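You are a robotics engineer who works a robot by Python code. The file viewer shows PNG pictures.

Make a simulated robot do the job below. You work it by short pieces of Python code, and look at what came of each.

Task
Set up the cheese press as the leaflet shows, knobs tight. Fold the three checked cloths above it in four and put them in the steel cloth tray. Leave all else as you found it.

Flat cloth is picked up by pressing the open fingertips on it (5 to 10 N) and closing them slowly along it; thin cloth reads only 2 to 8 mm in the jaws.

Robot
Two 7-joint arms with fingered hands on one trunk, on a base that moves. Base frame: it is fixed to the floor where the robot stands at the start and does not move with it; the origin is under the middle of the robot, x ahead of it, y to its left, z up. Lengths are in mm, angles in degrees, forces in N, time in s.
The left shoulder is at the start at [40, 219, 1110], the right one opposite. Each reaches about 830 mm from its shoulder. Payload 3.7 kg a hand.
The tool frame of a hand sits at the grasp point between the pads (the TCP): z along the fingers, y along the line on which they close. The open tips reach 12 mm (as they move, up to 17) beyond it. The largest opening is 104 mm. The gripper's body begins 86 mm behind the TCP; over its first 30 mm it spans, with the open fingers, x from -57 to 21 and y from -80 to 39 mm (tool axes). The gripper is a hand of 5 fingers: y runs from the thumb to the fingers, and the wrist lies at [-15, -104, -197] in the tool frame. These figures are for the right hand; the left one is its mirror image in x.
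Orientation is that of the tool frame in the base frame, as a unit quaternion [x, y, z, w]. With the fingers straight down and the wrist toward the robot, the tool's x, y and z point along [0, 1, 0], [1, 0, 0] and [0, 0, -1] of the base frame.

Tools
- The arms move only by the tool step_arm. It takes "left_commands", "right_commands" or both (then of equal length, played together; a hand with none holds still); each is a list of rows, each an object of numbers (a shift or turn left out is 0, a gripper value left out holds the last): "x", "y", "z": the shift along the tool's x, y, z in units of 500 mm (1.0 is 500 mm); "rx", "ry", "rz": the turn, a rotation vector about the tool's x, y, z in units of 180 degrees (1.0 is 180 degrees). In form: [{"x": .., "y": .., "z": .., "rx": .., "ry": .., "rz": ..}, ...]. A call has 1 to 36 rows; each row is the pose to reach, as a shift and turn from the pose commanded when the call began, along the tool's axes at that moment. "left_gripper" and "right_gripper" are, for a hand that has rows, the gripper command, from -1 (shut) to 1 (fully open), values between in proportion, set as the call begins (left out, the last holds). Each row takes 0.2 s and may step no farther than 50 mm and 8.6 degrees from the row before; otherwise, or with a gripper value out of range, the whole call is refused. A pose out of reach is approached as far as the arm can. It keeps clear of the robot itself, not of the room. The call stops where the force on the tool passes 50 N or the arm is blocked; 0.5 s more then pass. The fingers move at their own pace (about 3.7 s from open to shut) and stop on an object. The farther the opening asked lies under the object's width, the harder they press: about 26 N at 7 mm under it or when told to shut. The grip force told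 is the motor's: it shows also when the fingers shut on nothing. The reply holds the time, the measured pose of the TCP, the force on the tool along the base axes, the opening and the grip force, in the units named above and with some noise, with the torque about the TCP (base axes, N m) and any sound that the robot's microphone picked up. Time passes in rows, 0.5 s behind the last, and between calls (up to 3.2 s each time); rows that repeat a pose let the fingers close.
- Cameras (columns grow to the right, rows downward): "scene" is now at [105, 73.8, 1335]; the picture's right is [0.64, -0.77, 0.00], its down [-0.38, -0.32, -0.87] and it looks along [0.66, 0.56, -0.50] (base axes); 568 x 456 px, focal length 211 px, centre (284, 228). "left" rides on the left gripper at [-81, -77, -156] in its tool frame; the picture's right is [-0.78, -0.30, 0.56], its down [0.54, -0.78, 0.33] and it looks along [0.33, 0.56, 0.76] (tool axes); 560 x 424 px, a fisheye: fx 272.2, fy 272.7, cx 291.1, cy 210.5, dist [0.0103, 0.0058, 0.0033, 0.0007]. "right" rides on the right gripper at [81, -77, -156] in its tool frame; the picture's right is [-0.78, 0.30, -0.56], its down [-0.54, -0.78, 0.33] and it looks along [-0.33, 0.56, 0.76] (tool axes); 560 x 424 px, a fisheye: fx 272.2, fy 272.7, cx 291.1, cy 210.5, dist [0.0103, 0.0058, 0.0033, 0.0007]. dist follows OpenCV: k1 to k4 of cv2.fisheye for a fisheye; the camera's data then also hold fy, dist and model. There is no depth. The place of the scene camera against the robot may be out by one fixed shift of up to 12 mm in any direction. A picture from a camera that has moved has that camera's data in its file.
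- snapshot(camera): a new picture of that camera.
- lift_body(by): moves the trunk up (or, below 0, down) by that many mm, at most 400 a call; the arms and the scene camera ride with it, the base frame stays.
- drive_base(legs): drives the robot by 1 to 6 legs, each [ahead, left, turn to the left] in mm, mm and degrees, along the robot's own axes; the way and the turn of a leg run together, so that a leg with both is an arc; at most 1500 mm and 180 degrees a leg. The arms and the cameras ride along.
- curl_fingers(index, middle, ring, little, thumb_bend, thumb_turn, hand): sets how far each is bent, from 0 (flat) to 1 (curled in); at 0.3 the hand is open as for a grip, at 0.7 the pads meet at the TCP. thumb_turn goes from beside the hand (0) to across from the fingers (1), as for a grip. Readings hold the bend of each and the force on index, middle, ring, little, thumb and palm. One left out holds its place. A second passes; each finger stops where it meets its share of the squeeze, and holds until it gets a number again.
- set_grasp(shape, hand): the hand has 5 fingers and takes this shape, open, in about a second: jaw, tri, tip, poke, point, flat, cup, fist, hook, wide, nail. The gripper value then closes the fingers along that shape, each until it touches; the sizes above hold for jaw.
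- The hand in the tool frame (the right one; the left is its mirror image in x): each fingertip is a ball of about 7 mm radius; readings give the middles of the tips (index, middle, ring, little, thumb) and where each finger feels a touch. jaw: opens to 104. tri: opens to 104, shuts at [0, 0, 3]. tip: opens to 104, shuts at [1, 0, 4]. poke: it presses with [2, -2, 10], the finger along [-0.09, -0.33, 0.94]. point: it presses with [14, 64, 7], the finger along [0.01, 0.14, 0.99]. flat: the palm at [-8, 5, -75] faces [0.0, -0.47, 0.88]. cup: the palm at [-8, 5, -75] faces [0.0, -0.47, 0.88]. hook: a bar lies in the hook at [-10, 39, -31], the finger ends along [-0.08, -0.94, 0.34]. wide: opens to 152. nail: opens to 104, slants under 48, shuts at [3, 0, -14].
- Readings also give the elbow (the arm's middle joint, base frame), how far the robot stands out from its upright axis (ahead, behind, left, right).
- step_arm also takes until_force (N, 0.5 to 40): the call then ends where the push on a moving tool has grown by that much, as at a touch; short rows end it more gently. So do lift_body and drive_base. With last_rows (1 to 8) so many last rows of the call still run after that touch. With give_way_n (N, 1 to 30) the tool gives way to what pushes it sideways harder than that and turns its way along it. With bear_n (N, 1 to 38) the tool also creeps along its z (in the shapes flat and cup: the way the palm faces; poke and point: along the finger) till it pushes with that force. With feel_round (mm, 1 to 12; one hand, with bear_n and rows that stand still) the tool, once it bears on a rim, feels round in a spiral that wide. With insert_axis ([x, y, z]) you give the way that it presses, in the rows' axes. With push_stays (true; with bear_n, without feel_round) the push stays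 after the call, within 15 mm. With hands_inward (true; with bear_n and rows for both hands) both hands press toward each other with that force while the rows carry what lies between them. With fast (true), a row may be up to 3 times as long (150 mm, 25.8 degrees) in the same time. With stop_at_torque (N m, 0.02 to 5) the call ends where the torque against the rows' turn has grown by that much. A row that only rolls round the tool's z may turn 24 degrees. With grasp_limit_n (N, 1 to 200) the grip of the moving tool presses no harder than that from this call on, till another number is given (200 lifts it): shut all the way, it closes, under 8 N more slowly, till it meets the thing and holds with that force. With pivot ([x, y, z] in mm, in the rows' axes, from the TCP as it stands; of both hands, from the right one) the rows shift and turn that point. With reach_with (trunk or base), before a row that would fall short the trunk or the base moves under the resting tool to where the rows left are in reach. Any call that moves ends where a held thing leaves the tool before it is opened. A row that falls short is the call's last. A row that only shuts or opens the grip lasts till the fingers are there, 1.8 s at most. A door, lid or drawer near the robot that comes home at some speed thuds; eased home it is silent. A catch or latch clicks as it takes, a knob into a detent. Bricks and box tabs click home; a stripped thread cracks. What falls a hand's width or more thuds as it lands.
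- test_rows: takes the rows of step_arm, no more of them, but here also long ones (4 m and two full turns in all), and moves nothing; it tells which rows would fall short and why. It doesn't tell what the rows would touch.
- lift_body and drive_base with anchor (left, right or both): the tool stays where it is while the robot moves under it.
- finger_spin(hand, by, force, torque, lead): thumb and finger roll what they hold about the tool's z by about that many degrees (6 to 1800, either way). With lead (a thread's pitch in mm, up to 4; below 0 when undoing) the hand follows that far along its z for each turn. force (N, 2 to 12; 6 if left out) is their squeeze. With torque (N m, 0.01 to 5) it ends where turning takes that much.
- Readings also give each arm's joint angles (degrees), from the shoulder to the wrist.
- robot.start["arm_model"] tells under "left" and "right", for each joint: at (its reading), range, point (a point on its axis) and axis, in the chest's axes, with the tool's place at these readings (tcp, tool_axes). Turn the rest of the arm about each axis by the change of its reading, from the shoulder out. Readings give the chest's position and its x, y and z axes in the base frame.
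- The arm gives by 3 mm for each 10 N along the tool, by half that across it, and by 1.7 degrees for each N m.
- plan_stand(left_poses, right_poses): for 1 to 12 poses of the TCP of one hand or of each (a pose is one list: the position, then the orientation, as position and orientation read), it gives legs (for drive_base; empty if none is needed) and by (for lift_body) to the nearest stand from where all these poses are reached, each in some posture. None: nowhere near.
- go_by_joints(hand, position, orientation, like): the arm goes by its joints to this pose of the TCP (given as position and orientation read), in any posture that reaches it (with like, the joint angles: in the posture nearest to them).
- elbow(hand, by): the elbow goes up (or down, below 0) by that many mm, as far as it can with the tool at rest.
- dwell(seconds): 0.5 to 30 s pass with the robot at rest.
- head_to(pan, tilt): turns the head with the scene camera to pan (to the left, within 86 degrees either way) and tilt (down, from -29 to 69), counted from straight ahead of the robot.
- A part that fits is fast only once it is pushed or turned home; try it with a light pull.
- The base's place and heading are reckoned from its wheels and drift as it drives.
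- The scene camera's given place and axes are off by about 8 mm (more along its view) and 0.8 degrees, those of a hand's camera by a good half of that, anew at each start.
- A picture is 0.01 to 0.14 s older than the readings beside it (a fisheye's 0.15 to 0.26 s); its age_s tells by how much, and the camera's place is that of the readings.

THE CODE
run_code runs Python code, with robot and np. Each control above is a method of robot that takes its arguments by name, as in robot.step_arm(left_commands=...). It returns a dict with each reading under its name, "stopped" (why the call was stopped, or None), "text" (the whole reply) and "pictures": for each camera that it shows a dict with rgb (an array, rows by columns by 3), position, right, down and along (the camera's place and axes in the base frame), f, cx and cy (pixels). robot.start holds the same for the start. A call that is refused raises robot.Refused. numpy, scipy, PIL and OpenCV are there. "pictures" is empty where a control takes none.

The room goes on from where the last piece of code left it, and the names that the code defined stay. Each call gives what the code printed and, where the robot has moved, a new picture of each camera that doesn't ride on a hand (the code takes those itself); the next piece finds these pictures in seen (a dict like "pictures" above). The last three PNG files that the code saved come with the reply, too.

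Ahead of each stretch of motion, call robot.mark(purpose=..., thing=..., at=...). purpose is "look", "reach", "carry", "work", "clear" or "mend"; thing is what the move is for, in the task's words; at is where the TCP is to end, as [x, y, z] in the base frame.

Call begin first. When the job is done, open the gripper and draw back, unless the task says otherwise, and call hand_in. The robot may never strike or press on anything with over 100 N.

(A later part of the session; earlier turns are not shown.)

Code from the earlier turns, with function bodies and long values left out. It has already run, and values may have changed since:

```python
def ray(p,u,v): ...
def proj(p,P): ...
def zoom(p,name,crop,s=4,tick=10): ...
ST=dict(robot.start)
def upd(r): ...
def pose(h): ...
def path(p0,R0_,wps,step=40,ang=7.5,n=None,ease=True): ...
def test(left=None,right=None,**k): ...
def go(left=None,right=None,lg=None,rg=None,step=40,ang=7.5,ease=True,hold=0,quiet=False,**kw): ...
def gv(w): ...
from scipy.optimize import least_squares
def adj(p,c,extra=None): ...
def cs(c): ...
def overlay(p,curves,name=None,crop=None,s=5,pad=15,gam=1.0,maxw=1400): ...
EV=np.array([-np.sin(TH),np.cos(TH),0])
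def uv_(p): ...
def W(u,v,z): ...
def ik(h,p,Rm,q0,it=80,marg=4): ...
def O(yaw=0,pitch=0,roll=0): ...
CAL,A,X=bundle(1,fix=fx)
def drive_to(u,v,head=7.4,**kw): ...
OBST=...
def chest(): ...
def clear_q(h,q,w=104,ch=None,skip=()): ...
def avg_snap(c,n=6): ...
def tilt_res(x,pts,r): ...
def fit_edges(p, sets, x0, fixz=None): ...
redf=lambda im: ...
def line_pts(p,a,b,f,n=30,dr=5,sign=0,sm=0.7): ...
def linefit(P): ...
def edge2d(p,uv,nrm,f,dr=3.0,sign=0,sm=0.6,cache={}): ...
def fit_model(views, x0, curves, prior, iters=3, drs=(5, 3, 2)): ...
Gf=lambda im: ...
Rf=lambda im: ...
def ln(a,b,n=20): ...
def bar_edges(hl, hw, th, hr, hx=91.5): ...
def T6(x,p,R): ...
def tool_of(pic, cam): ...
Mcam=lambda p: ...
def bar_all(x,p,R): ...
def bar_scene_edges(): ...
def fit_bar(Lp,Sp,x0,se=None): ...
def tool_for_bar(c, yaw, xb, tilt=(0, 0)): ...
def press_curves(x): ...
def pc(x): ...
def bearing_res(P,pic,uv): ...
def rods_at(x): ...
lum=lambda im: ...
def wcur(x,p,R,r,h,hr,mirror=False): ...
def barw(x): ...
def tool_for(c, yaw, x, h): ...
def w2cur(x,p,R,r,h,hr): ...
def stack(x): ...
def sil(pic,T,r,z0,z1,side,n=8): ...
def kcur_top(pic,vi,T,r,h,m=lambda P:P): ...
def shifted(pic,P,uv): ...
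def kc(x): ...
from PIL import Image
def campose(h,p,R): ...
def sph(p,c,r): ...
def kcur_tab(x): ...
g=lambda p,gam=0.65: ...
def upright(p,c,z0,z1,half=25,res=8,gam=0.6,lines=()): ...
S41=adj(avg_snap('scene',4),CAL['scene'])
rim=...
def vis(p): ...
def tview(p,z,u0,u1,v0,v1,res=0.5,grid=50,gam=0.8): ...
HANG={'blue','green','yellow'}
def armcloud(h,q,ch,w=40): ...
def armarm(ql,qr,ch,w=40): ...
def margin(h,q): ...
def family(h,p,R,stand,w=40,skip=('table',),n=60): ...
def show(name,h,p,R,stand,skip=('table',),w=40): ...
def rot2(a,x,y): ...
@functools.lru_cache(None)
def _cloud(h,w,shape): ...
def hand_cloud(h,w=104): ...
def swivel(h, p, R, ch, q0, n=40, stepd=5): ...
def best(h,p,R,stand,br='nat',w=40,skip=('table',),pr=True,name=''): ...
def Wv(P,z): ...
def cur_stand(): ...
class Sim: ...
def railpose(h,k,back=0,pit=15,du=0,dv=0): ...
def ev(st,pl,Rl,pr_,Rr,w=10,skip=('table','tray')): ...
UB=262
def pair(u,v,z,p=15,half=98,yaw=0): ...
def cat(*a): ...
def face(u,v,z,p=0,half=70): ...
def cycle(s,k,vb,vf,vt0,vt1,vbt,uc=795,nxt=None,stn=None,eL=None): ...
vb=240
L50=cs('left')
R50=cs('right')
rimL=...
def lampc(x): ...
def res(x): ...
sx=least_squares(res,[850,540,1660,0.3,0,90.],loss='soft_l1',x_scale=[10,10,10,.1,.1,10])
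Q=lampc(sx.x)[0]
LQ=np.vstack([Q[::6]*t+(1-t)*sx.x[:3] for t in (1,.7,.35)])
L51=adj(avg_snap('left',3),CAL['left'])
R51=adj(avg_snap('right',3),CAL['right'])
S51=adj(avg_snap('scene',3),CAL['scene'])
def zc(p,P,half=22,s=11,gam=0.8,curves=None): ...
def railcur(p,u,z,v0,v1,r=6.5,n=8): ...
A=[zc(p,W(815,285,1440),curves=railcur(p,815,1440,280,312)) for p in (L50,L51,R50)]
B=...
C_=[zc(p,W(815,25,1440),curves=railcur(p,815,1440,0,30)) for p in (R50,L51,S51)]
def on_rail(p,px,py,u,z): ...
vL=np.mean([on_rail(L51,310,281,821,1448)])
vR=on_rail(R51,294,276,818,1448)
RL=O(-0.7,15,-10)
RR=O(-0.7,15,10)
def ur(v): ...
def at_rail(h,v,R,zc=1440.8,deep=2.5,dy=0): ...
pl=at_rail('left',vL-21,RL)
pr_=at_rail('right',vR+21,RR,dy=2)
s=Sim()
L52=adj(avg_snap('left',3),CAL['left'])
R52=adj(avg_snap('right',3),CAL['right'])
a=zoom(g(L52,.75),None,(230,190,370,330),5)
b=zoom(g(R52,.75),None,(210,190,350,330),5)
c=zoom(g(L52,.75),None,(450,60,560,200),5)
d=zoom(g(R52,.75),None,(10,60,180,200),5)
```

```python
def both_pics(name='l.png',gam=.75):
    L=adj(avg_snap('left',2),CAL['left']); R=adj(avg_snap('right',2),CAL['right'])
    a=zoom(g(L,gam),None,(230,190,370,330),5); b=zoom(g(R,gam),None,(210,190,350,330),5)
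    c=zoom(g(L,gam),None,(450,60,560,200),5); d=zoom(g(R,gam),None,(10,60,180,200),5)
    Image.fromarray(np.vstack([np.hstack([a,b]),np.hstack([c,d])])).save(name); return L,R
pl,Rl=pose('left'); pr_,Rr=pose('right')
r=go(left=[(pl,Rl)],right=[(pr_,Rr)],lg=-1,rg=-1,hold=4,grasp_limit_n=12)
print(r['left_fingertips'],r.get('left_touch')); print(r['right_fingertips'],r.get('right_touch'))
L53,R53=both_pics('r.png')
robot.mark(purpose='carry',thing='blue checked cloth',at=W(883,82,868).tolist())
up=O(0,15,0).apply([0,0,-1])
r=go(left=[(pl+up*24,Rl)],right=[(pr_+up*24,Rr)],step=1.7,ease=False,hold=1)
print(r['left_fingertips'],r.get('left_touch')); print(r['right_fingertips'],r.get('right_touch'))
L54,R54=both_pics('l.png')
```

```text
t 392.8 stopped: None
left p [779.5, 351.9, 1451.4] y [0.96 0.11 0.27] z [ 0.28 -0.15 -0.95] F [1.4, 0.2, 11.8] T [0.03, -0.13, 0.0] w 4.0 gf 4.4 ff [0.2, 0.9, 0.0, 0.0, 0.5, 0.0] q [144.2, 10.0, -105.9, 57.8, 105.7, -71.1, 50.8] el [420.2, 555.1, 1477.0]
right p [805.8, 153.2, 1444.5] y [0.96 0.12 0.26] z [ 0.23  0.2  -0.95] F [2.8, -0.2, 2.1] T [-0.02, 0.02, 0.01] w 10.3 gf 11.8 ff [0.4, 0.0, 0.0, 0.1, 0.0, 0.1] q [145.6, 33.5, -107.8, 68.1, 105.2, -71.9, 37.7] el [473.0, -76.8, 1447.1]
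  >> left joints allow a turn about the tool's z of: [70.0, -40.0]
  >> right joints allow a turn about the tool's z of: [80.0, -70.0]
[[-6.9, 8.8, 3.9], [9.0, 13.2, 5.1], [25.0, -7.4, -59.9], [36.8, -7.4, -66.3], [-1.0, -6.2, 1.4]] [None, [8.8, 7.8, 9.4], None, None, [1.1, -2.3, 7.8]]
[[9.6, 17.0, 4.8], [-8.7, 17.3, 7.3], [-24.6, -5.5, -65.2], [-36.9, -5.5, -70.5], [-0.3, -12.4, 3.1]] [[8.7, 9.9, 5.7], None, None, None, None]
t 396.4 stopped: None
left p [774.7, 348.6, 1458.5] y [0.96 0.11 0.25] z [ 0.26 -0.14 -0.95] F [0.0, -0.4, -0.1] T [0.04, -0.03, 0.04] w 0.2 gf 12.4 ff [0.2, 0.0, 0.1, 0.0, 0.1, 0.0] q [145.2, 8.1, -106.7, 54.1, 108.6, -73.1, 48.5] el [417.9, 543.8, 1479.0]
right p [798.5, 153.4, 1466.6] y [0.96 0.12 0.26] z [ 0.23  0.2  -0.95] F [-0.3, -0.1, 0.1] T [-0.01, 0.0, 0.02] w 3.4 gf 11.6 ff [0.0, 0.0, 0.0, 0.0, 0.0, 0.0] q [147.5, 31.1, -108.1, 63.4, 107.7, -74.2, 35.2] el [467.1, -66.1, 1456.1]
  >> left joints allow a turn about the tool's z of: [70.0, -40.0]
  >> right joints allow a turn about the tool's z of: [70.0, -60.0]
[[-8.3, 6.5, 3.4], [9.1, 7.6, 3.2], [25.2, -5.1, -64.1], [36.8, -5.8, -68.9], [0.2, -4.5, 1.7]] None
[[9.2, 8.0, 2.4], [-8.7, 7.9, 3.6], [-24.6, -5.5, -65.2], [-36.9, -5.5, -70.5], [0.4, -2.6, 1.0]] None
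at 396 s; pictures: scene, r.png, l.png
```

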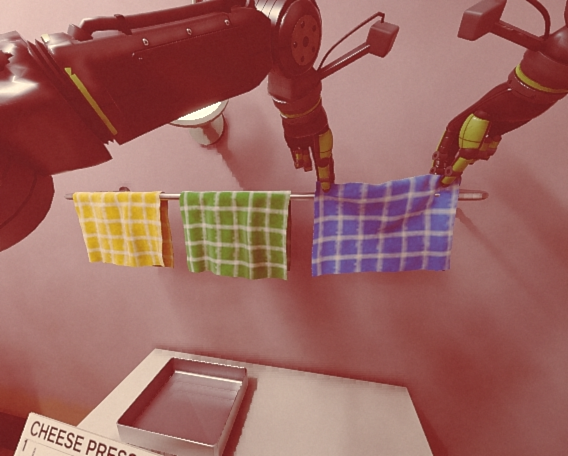

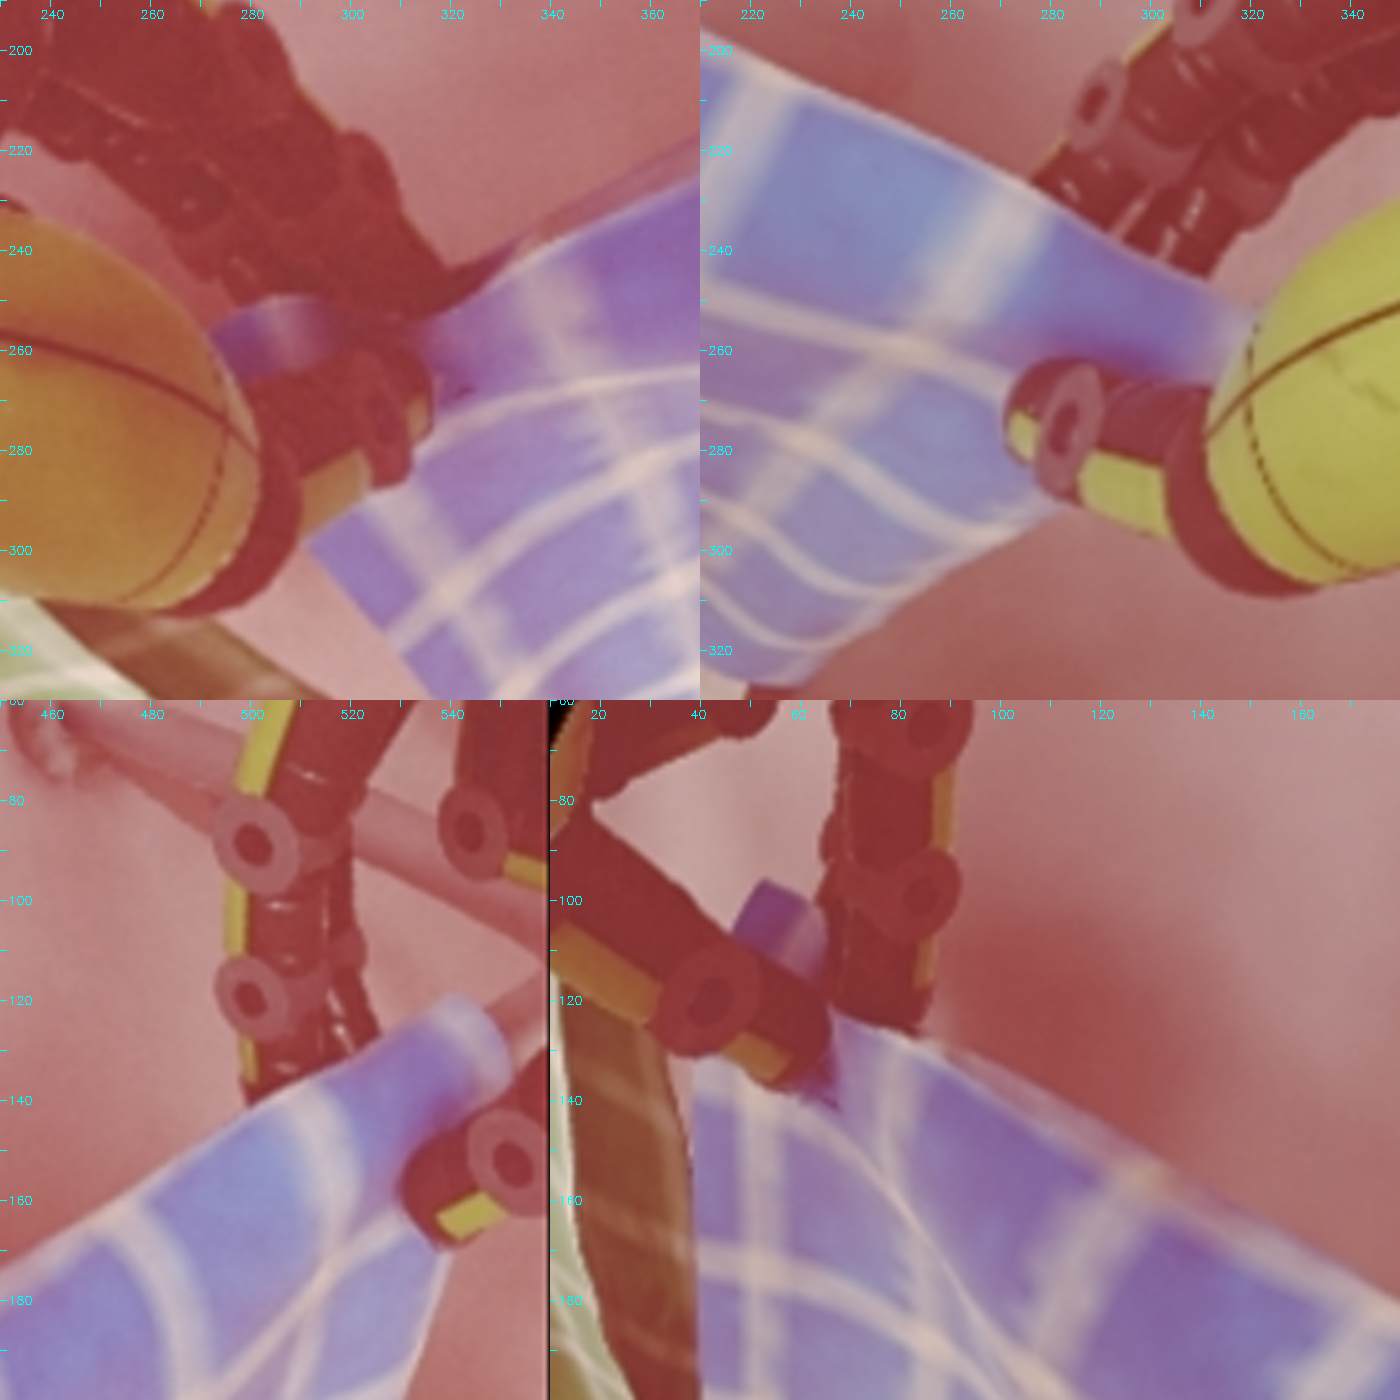

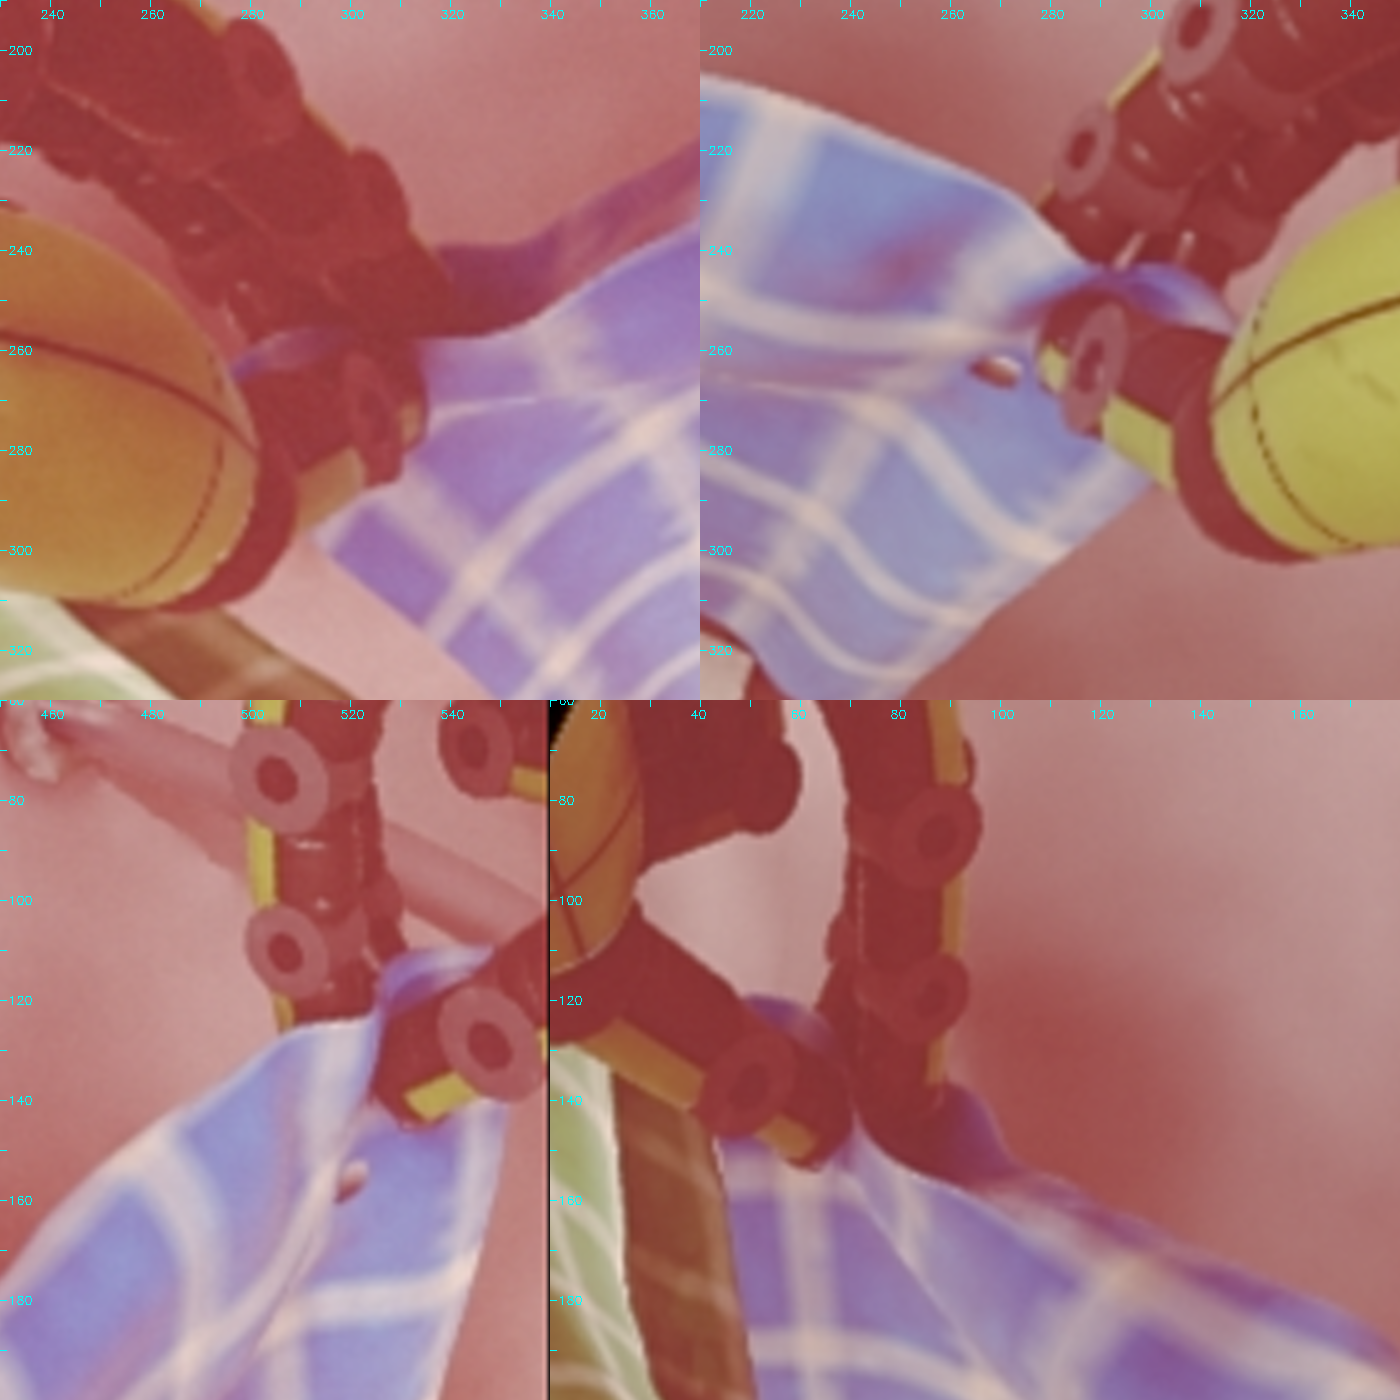

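```python
pl,Rl=pose('left'); pr_,Rr=pose('right'); print(uv_(pl),uv_(pr_))
vl,vr=246.5,49
wl=[(W(808,vl,1495),Rl),(W(775,vl,1540),Rl)]; wr=[(W(806,vr,1497),Rr),(W(775,vr,1540),Rr)]
s=Sim(); s.w=10; s.move('up',wl,wr,skip=('cloths','rail'))
r=go(left=wl,right=wr,step=13,hold=1)
def views(name='l.png',s=1.5):
    L=cs('left'); R=cs('right'); Image.fromarray(np.hstack([L['rgb'],R['rgb']]).astype(np.uint8)).resize((int(1120*s),int(424*s)),Image.LANCZOS).save(name); return L,R
L55,R55=views(); S55=cs('scene'); zoom(S55,'s.png',(270,90,510,300),5)
```

```text
[ 813.1  245.9 1458.5] [ 811.6   49.3 1466.6]
up: err0.002 aa38
    L q[149, -1, -103, 31, 113, -85, 36] el1493 mg21 j6>75 {}
    R q[152, 23, -106, 47, 111, -84, 28] el1482 mg18 j6>75 {}
t 400.4 stopped: None
left p [736.6, 344.8, 1540.1] y [0.96 0.12 0.25] z [ 0.26 -0.14 -0.95] F [-0.5, -0.3, -0.1] T [0.03, -0.06, 0.04] w 0.0 gf 11.6 ff [0.0, 0.0, 0.0, 0.0, 0.0, 0.0] q [148.7, -1.2, -101.2, 30.7, 110.3, -85.9, 36.6] el [406.9, 490.0, 1492.8]
right p [762.7, 147.8, 1539.8] y [0.96 0.11 0.26] z [ 0.23  0.2  -0.95] F [-0.1, -0.1, 0.2] T [-0.01, 0.04, 0.03] w 3.4 gf 11.7 ff [0.1, 0.0, 0.0, 0.0, 0.0, 0.0] q [151.9, 23.9, -105.7, 47.4, 111.4, -84.3, 27.8] el [451.0, -31.0, 1484.1]
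  >> left joints allow a turn about the tool's z of: [40.0, -10.0]
  >> right joints allow a turn about the tool's z of: [50.0, -50.0]
at 401 s; pictures: scene, l.png, s.png
```

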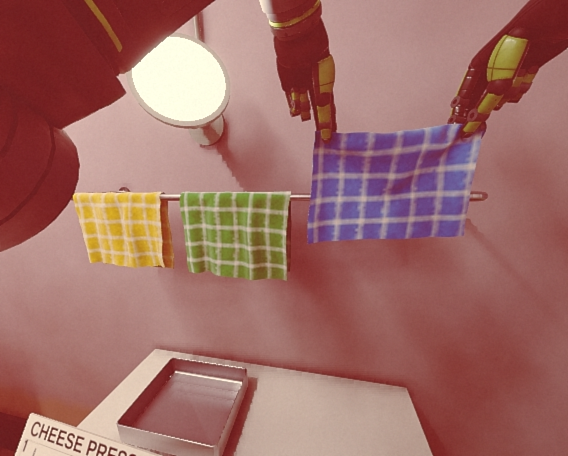

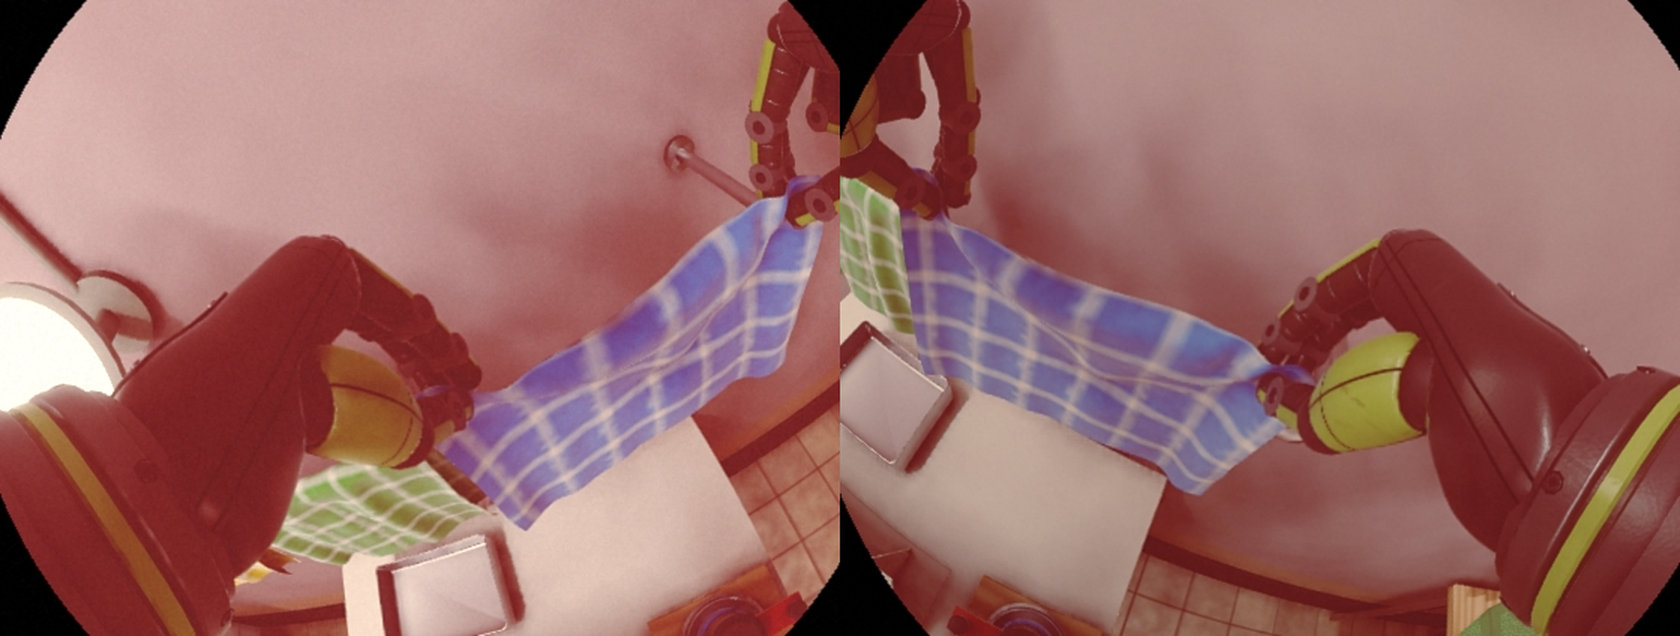

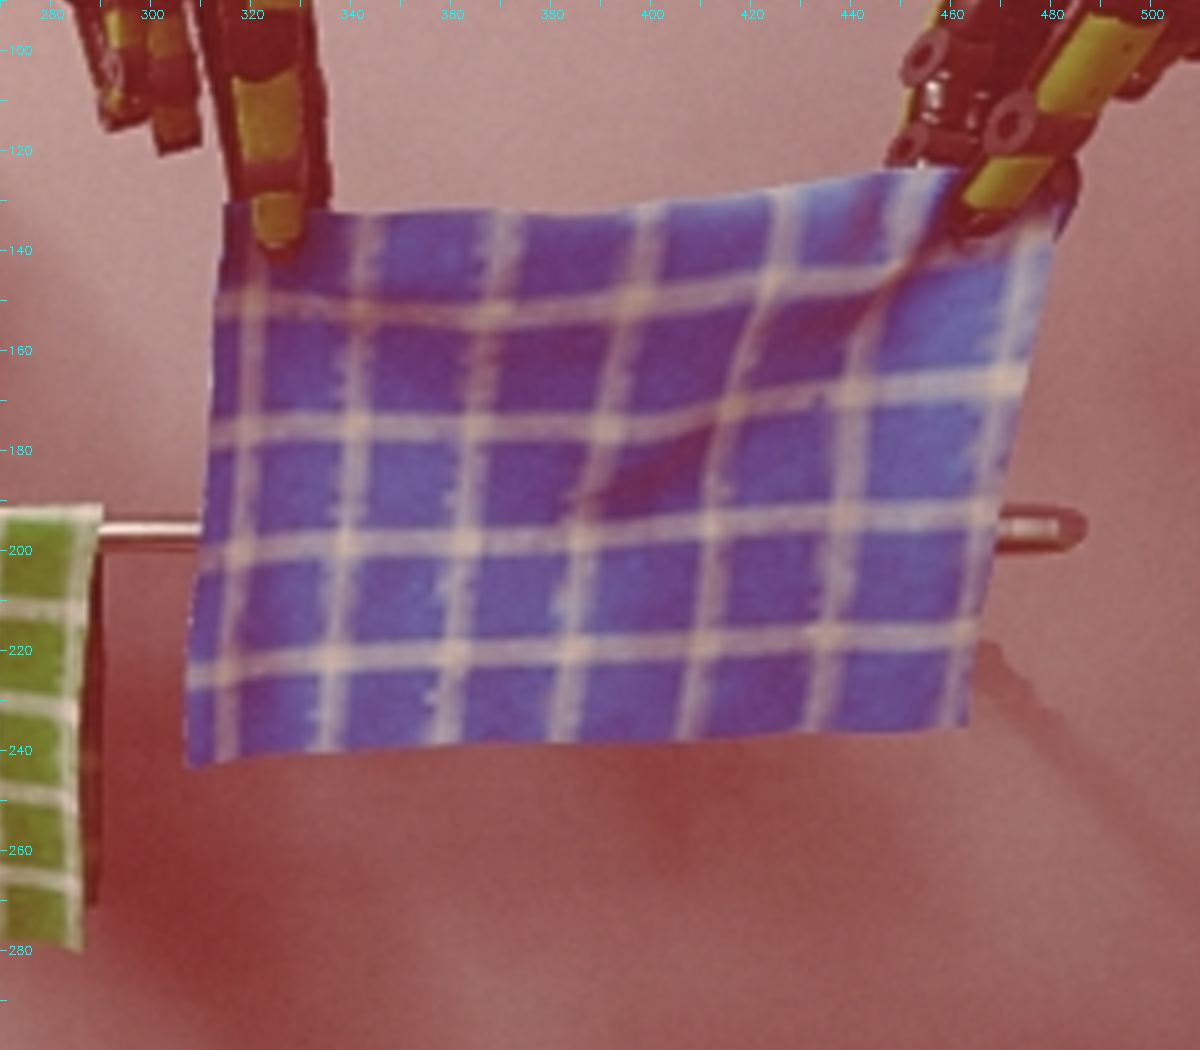

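```python
HANG.discard('blue'); vf=175; half=98.8
wl,wr=cat(pair(700,148,1555,15,half),pair(662,150,1500,14,half),pair(680,160,1330,8,half),pair(695,vf,1160,2,half),pair(695,vf,1065,0,half))
s=Sim(); s.w=10; s.move('down',wl,wr,skip=('rail',))
t=test(left=wl,right=wr,step=30)
```

```text
down: err0.002 aa38
    L q[129, 24, -125, 125, 68, -53, 112] el1402 mg10 j6>53 {}
    R q[130, 52, -129, 131, 66, -54, 90] el1347 mg7 j6>54 {}
21 rows: every row is in reach
left fingertips at the last pose, as now bent (base frame): [[660.0, 353.0, 1063.0], [659.0, 371.0, 1060.0], [645.0, 397.0, 1126.0], [642.0, 409.0, 1129.0], [648.0, 361.0, 1063.0]]
right fingertips at the last pose, as now bent (base frame): [[687.0, 176.0, 1063.0], [689.0, 159.0, 1060.0], [680.0, 130.0, 1124.0], [680.0, 117.0, 1127.0], [677.0, 166.0, 1064.0]]
at 401 s; pictures: scene
```

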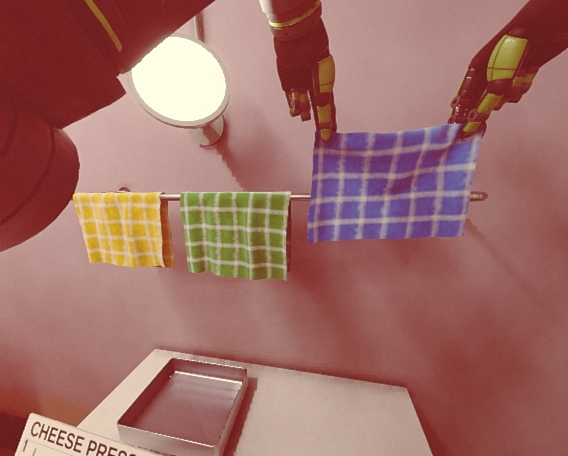

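```python
r=go(left=wl,right=wr,step=30,hold=2)
r=upd(robot.head_to(pan=-3,tilt=48)); print(cur_stand())
L56,R56=views(); S56=cs('scene'); Image.fromarray(S56['rgb'].astype(np.uint8)).resize((1136,912),Image.LANCZOS).save('s.png')
```

```text
t 406.9 stopped: None
left p [653.3, 361.6, 1064.6] y [ 0.99  0.12 -0.  ] z [ 0.02 -0.17 -0.99] F [-0.3, -0.2, -0.1] T [0.02, -0.03, 0.01] w 0.0 gf 12.0 ff [0.1, 0.0, 0.0, 0.0, 0.0, 0.0] q [121.9, 28.1, -116.8, 124.4, 66.3, -61.4, 108.1] el [468.0, 659.0, 1368.0]
right p [679.2, 165.6, 1064.4] y [0.99 0.13 0.  ] z [-0.02  0.17 -0.98] F [0.0, 0.1, 0.4] T [-0.04, 0.05, 0.02] w 3.4 gf 12.3 ff [0.0, 0.1, 0.0, 0.1, 0.1, 0.0] q [118.8, 57.0, -115.3, 130.9, 65.1, -61.5, 85.3] el [493.0, -172.0, 1306.1]
  >> left joints allow a turn about the tool's z of: [50.0, -130.0]
  >> right joints allow a turn about the tool's z of: [130.0, -230.0]
(np.float64(261.5), np.float64(240.2), np.float64(7.3254324285470656), np.float64(1222.5))
at 409 s; pictures: scene, l.png, s.png
```

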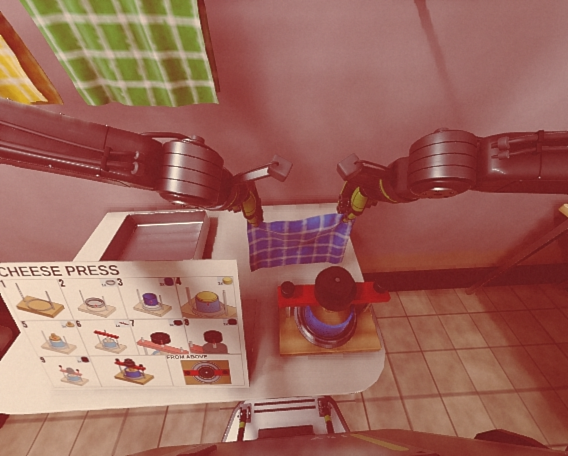

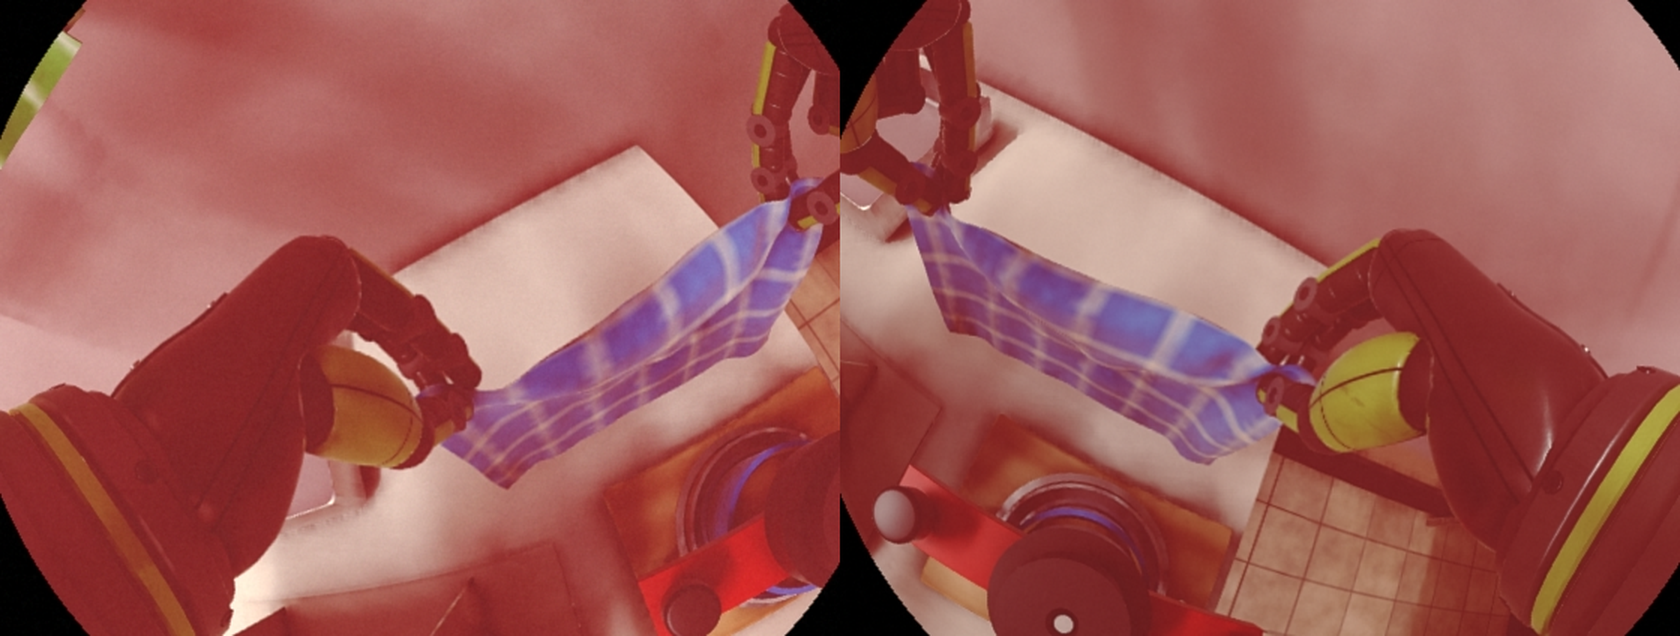

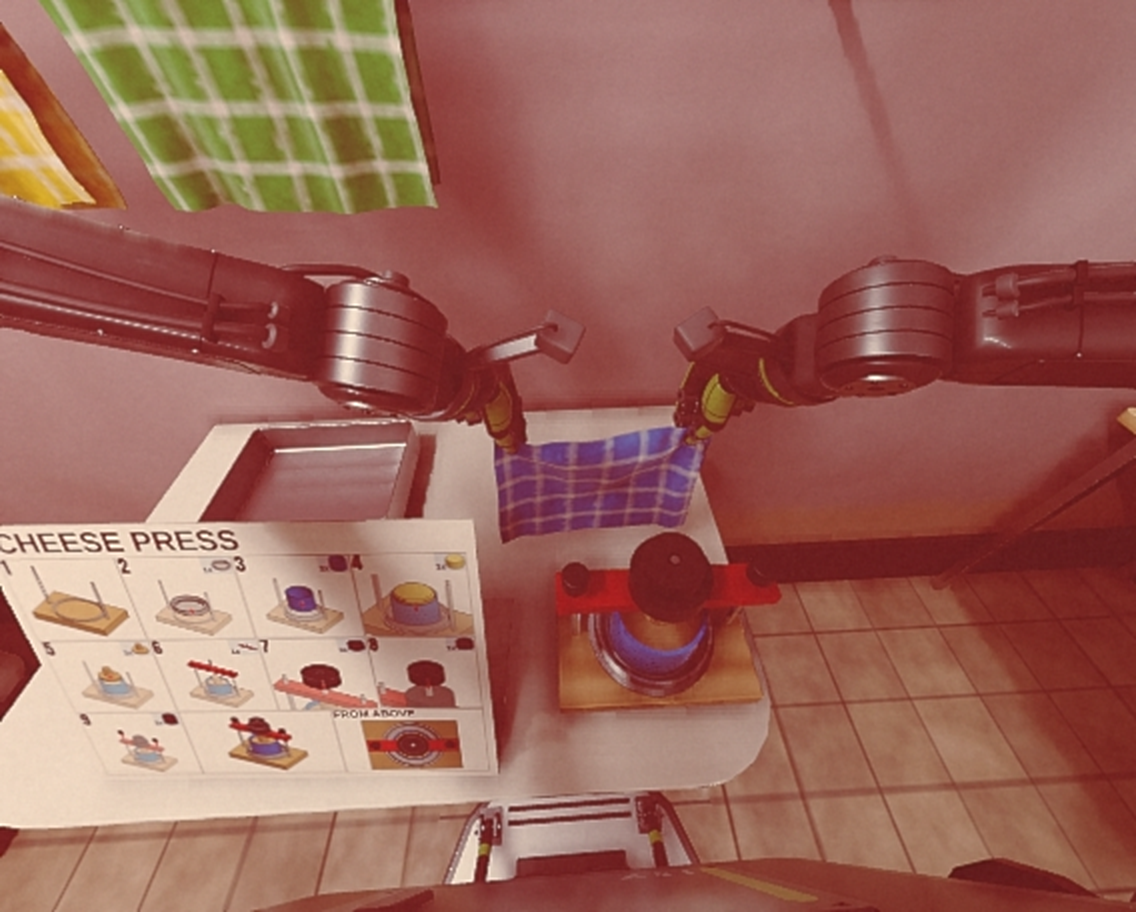

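```python
wl,wr=cat(pair(712,vf,1020,0,half),pair(800,vf,935,0,half),pair(872,vf,868,0,half))
s=Sim(); s.w=10; s.move('lay',wl,wr,skip=('table',))
s=Sim(); s.w=10; s.elbow('left',1410); s.move('lay',wl,wr,skip=('table',))
```

```text
lay: err0.001 aa38
    L q[92, 13, -127, 74, 57, -35, 94] el1221 mg20 j6>35 {'leaflet': 38}
    R q[90, 33, -122, 80, 56, -31, 78] el1210 mg14 j6>31 {}
  elbow left 1369->1413
lay: err0.001 aa38
    L q[97, 8, -138, 74, 60, -29, 101] el1248 mg9 j6>29 {'leaflet': 38}
    R q[90, 33, -122, 80, 56, -31, 78] el1210 mg14 j6>31 {}
at 409 s; pictures: none, as the robot has not moved
```

```python
robot.mark(purpose='work',thing='blue checked cloth',at=wr[-1][0].tolist())
def minclear(h,wps,w=10,keys=('leaflet','stack','rodL','rodR','wall','cloths','lamp'),q=None):
    f=[]; c=chest(); q=np.array(ST[h+'_joint angles'],float) if q is None else q
    for p,R in path(*pose(h),wps,25,5):
        q,e=ik(h,c[1].T@(p-c[0]),c[1].T@R.as_matrix(),q,marg=2); cl=clear_q(h,q,w,c); f.append([cl[k] for k in keys])
    return dict(zip(keys,np.min(f,0).round().astype(int).tolist()))
r=go(left=wl[:2],right=wr[:2],step=16)
L57,R57=views('r.png'); m=minclear('left',wl[2:]); print(m)
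if m['leaflet']>=22:
    r=go(left=wl[2:],right=wr[2:],step=16,hold=1)
L58,R58=views(); S58=cs('scene'); zoom(S58,'s.png',(200,150,400,300),6)
```

```text
t 412.0 stopped: None
left p [757.9, 374.7, 934.2] y [ 0.99  0.13 -0.  ] z [ 0.02 -0.17 -0.98] F [0.0, -0.4, -0.1] T [0.04, -0.02, 0.02] w 0.0 gf 12.2 ff [0.0, 0.0, 0.0, 0.1, 0.0, 0.0] q [102.1, 21.0, -124.4, 99.0, 51.6, -47.7, 104.5] el [520.2, 630.1, 1276.1]
right p [784.1, 178.6, 934.8] y [ 0.99  0.13 -0.  ] z [-0.02  0.17 -0.99] F [-0.4, 0.0, 0.6] T [-0.03, -0.01, 0.01] w 3.5 gf 12.1 ff [0.0, 0.1, 0.1, 0.1, 0.1, 0.0] q [99.0, 44.3, -120.2, 104.5, 50.9, -43.7, 85.5] el [555.0, -117.0, 1251.0]
  >> left joints allow a turn about the tool's z of: [40.0, -130.0]
  >> right joints allow a turn about the tool's z of: [150.0, -20.0]
{'leaflet': 51, 'stack': 142, 'rodL': 137, 'rodR': 227, 'wall': 72, 'cloths': 107, 'lamp': 287}
t 414.3 stopped: None
left p [829.5, 384.3, 869.0] y [ 0.99  0.13 -0.  ] z [ 0.02 -0.17 -0.98] F [-0.6, -0.4, -0.1] T [0.06, -0.07, 0.04] w 0.0 gf 11.7 ff [0.0, 0.0, 0.1, 0.0, 0.0, 0.0] q [90.0, 14.9, -122.4, 74.6, 55.1, -38.1, 91.3] el [537.0, 599.0, 1212.0]
right p [854.6, 188.3, 868.8] y [0.99 0.13 0.  ] z [-0.02  0.18 -0.98] F [-0.2, 0.0, 0.3] T [-0.01, 0.0, 0.01] w 3.5 gf 12.2 ff [0.0, 0.0, 0.1, 0.1, 0.0, 0.0] q [89.9, 33.4, -121.5, 80.6, 55.8, -31.2, 78.4] el [586.0, -64.1, 1211.8]
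  >> left joints allow a turn about the tool's z of: [20.0, -70.0]
  >> right joints allow a turn about the tool's z of: [100.0, -10.0]
at 414 s; pictures: scene, r.png, l.png, s.png
```

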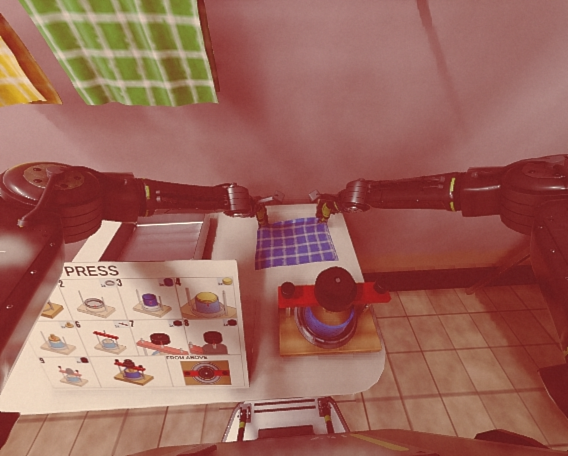

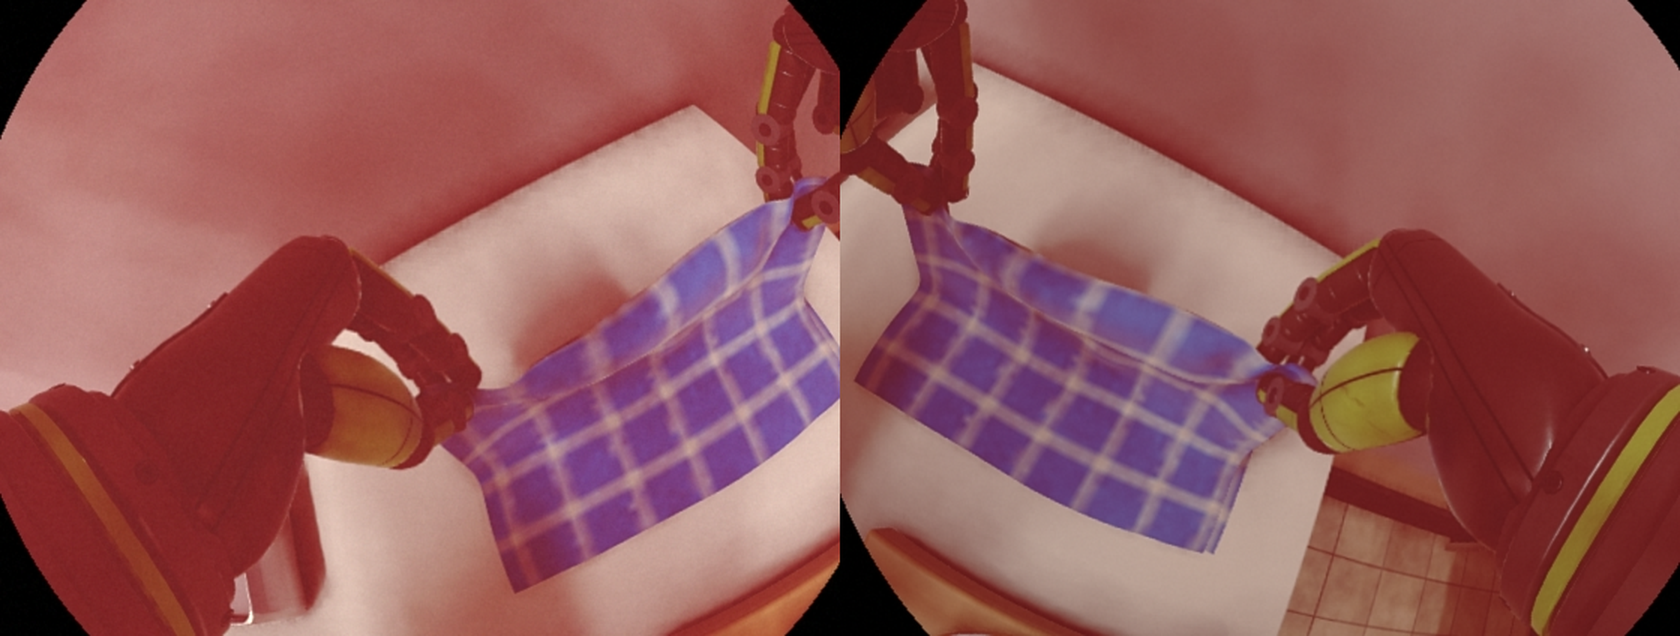

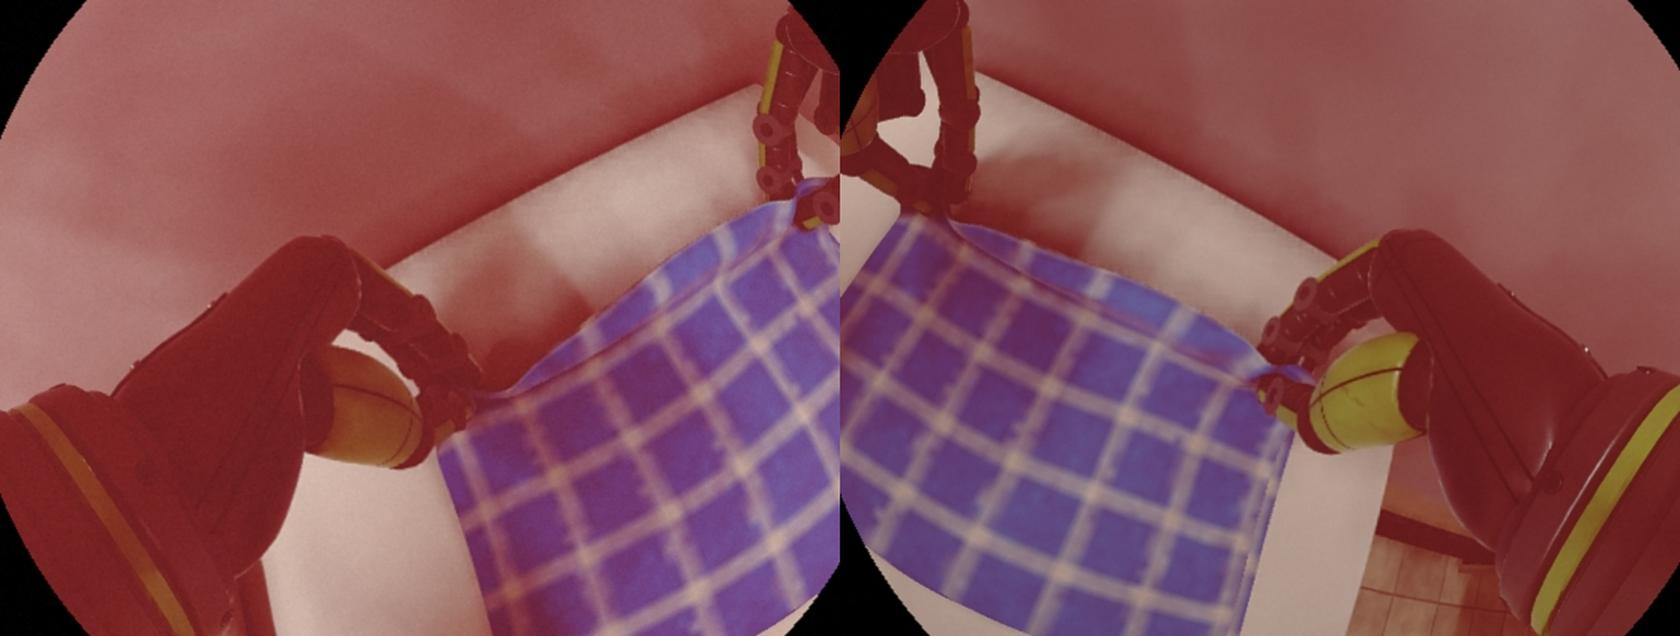

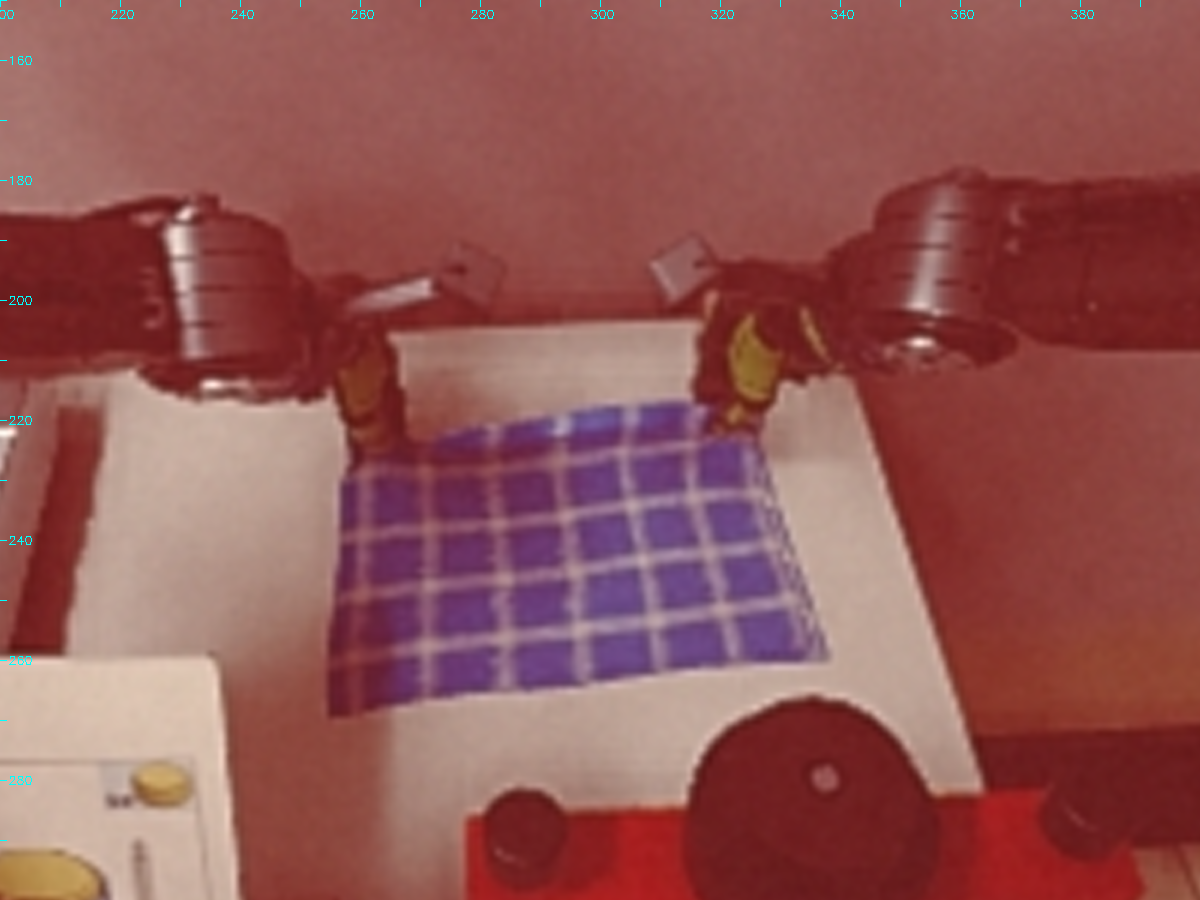

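```python
ims=[tview(p,847,640,990,0,350,0.65) for p in (L58,R58,S58)]
Image.fromarray(np.hstack(ims)).save('s.png')
uc=800
wl,wr=cat(pair(892,vf,866,0,half),pair(897,vf,885,0,half),([(W(uc+55,vf+80,925),O(-25,0,-5))],[(W(uc+85,vf-75,925),O(25,0,5))]),face(uc,vf,915))
s=Sim(); s.w=55; s.move('to hover',wl,wr,skip=('table',)); s.move('pinch',*face(uc,vf,853),skip=('table',))
```

```text
to hover: err0.001 aa35
    L q[93, 16, -115, 89, 98, -29, -7] el1230 mg24 j6>26 {'leaflet': 36, 'wall': 37}
    R q[82, 20, -97, 54, 118, -51, -51] el1175 mg24 j6>28 {'wall': 36}
pinch: err0.001 aa35
    L q[86, 14, -117, 83, 95, -24, -9] el1191 mg30 j6>24 {'leaflet': 22, 'rodL': 37, 'bar': 32}
    R q[75, 16, -96, 45, 119, -48, -58] el1138 mg39 j6>48 {}
at 414 s; pictures: s.png
```

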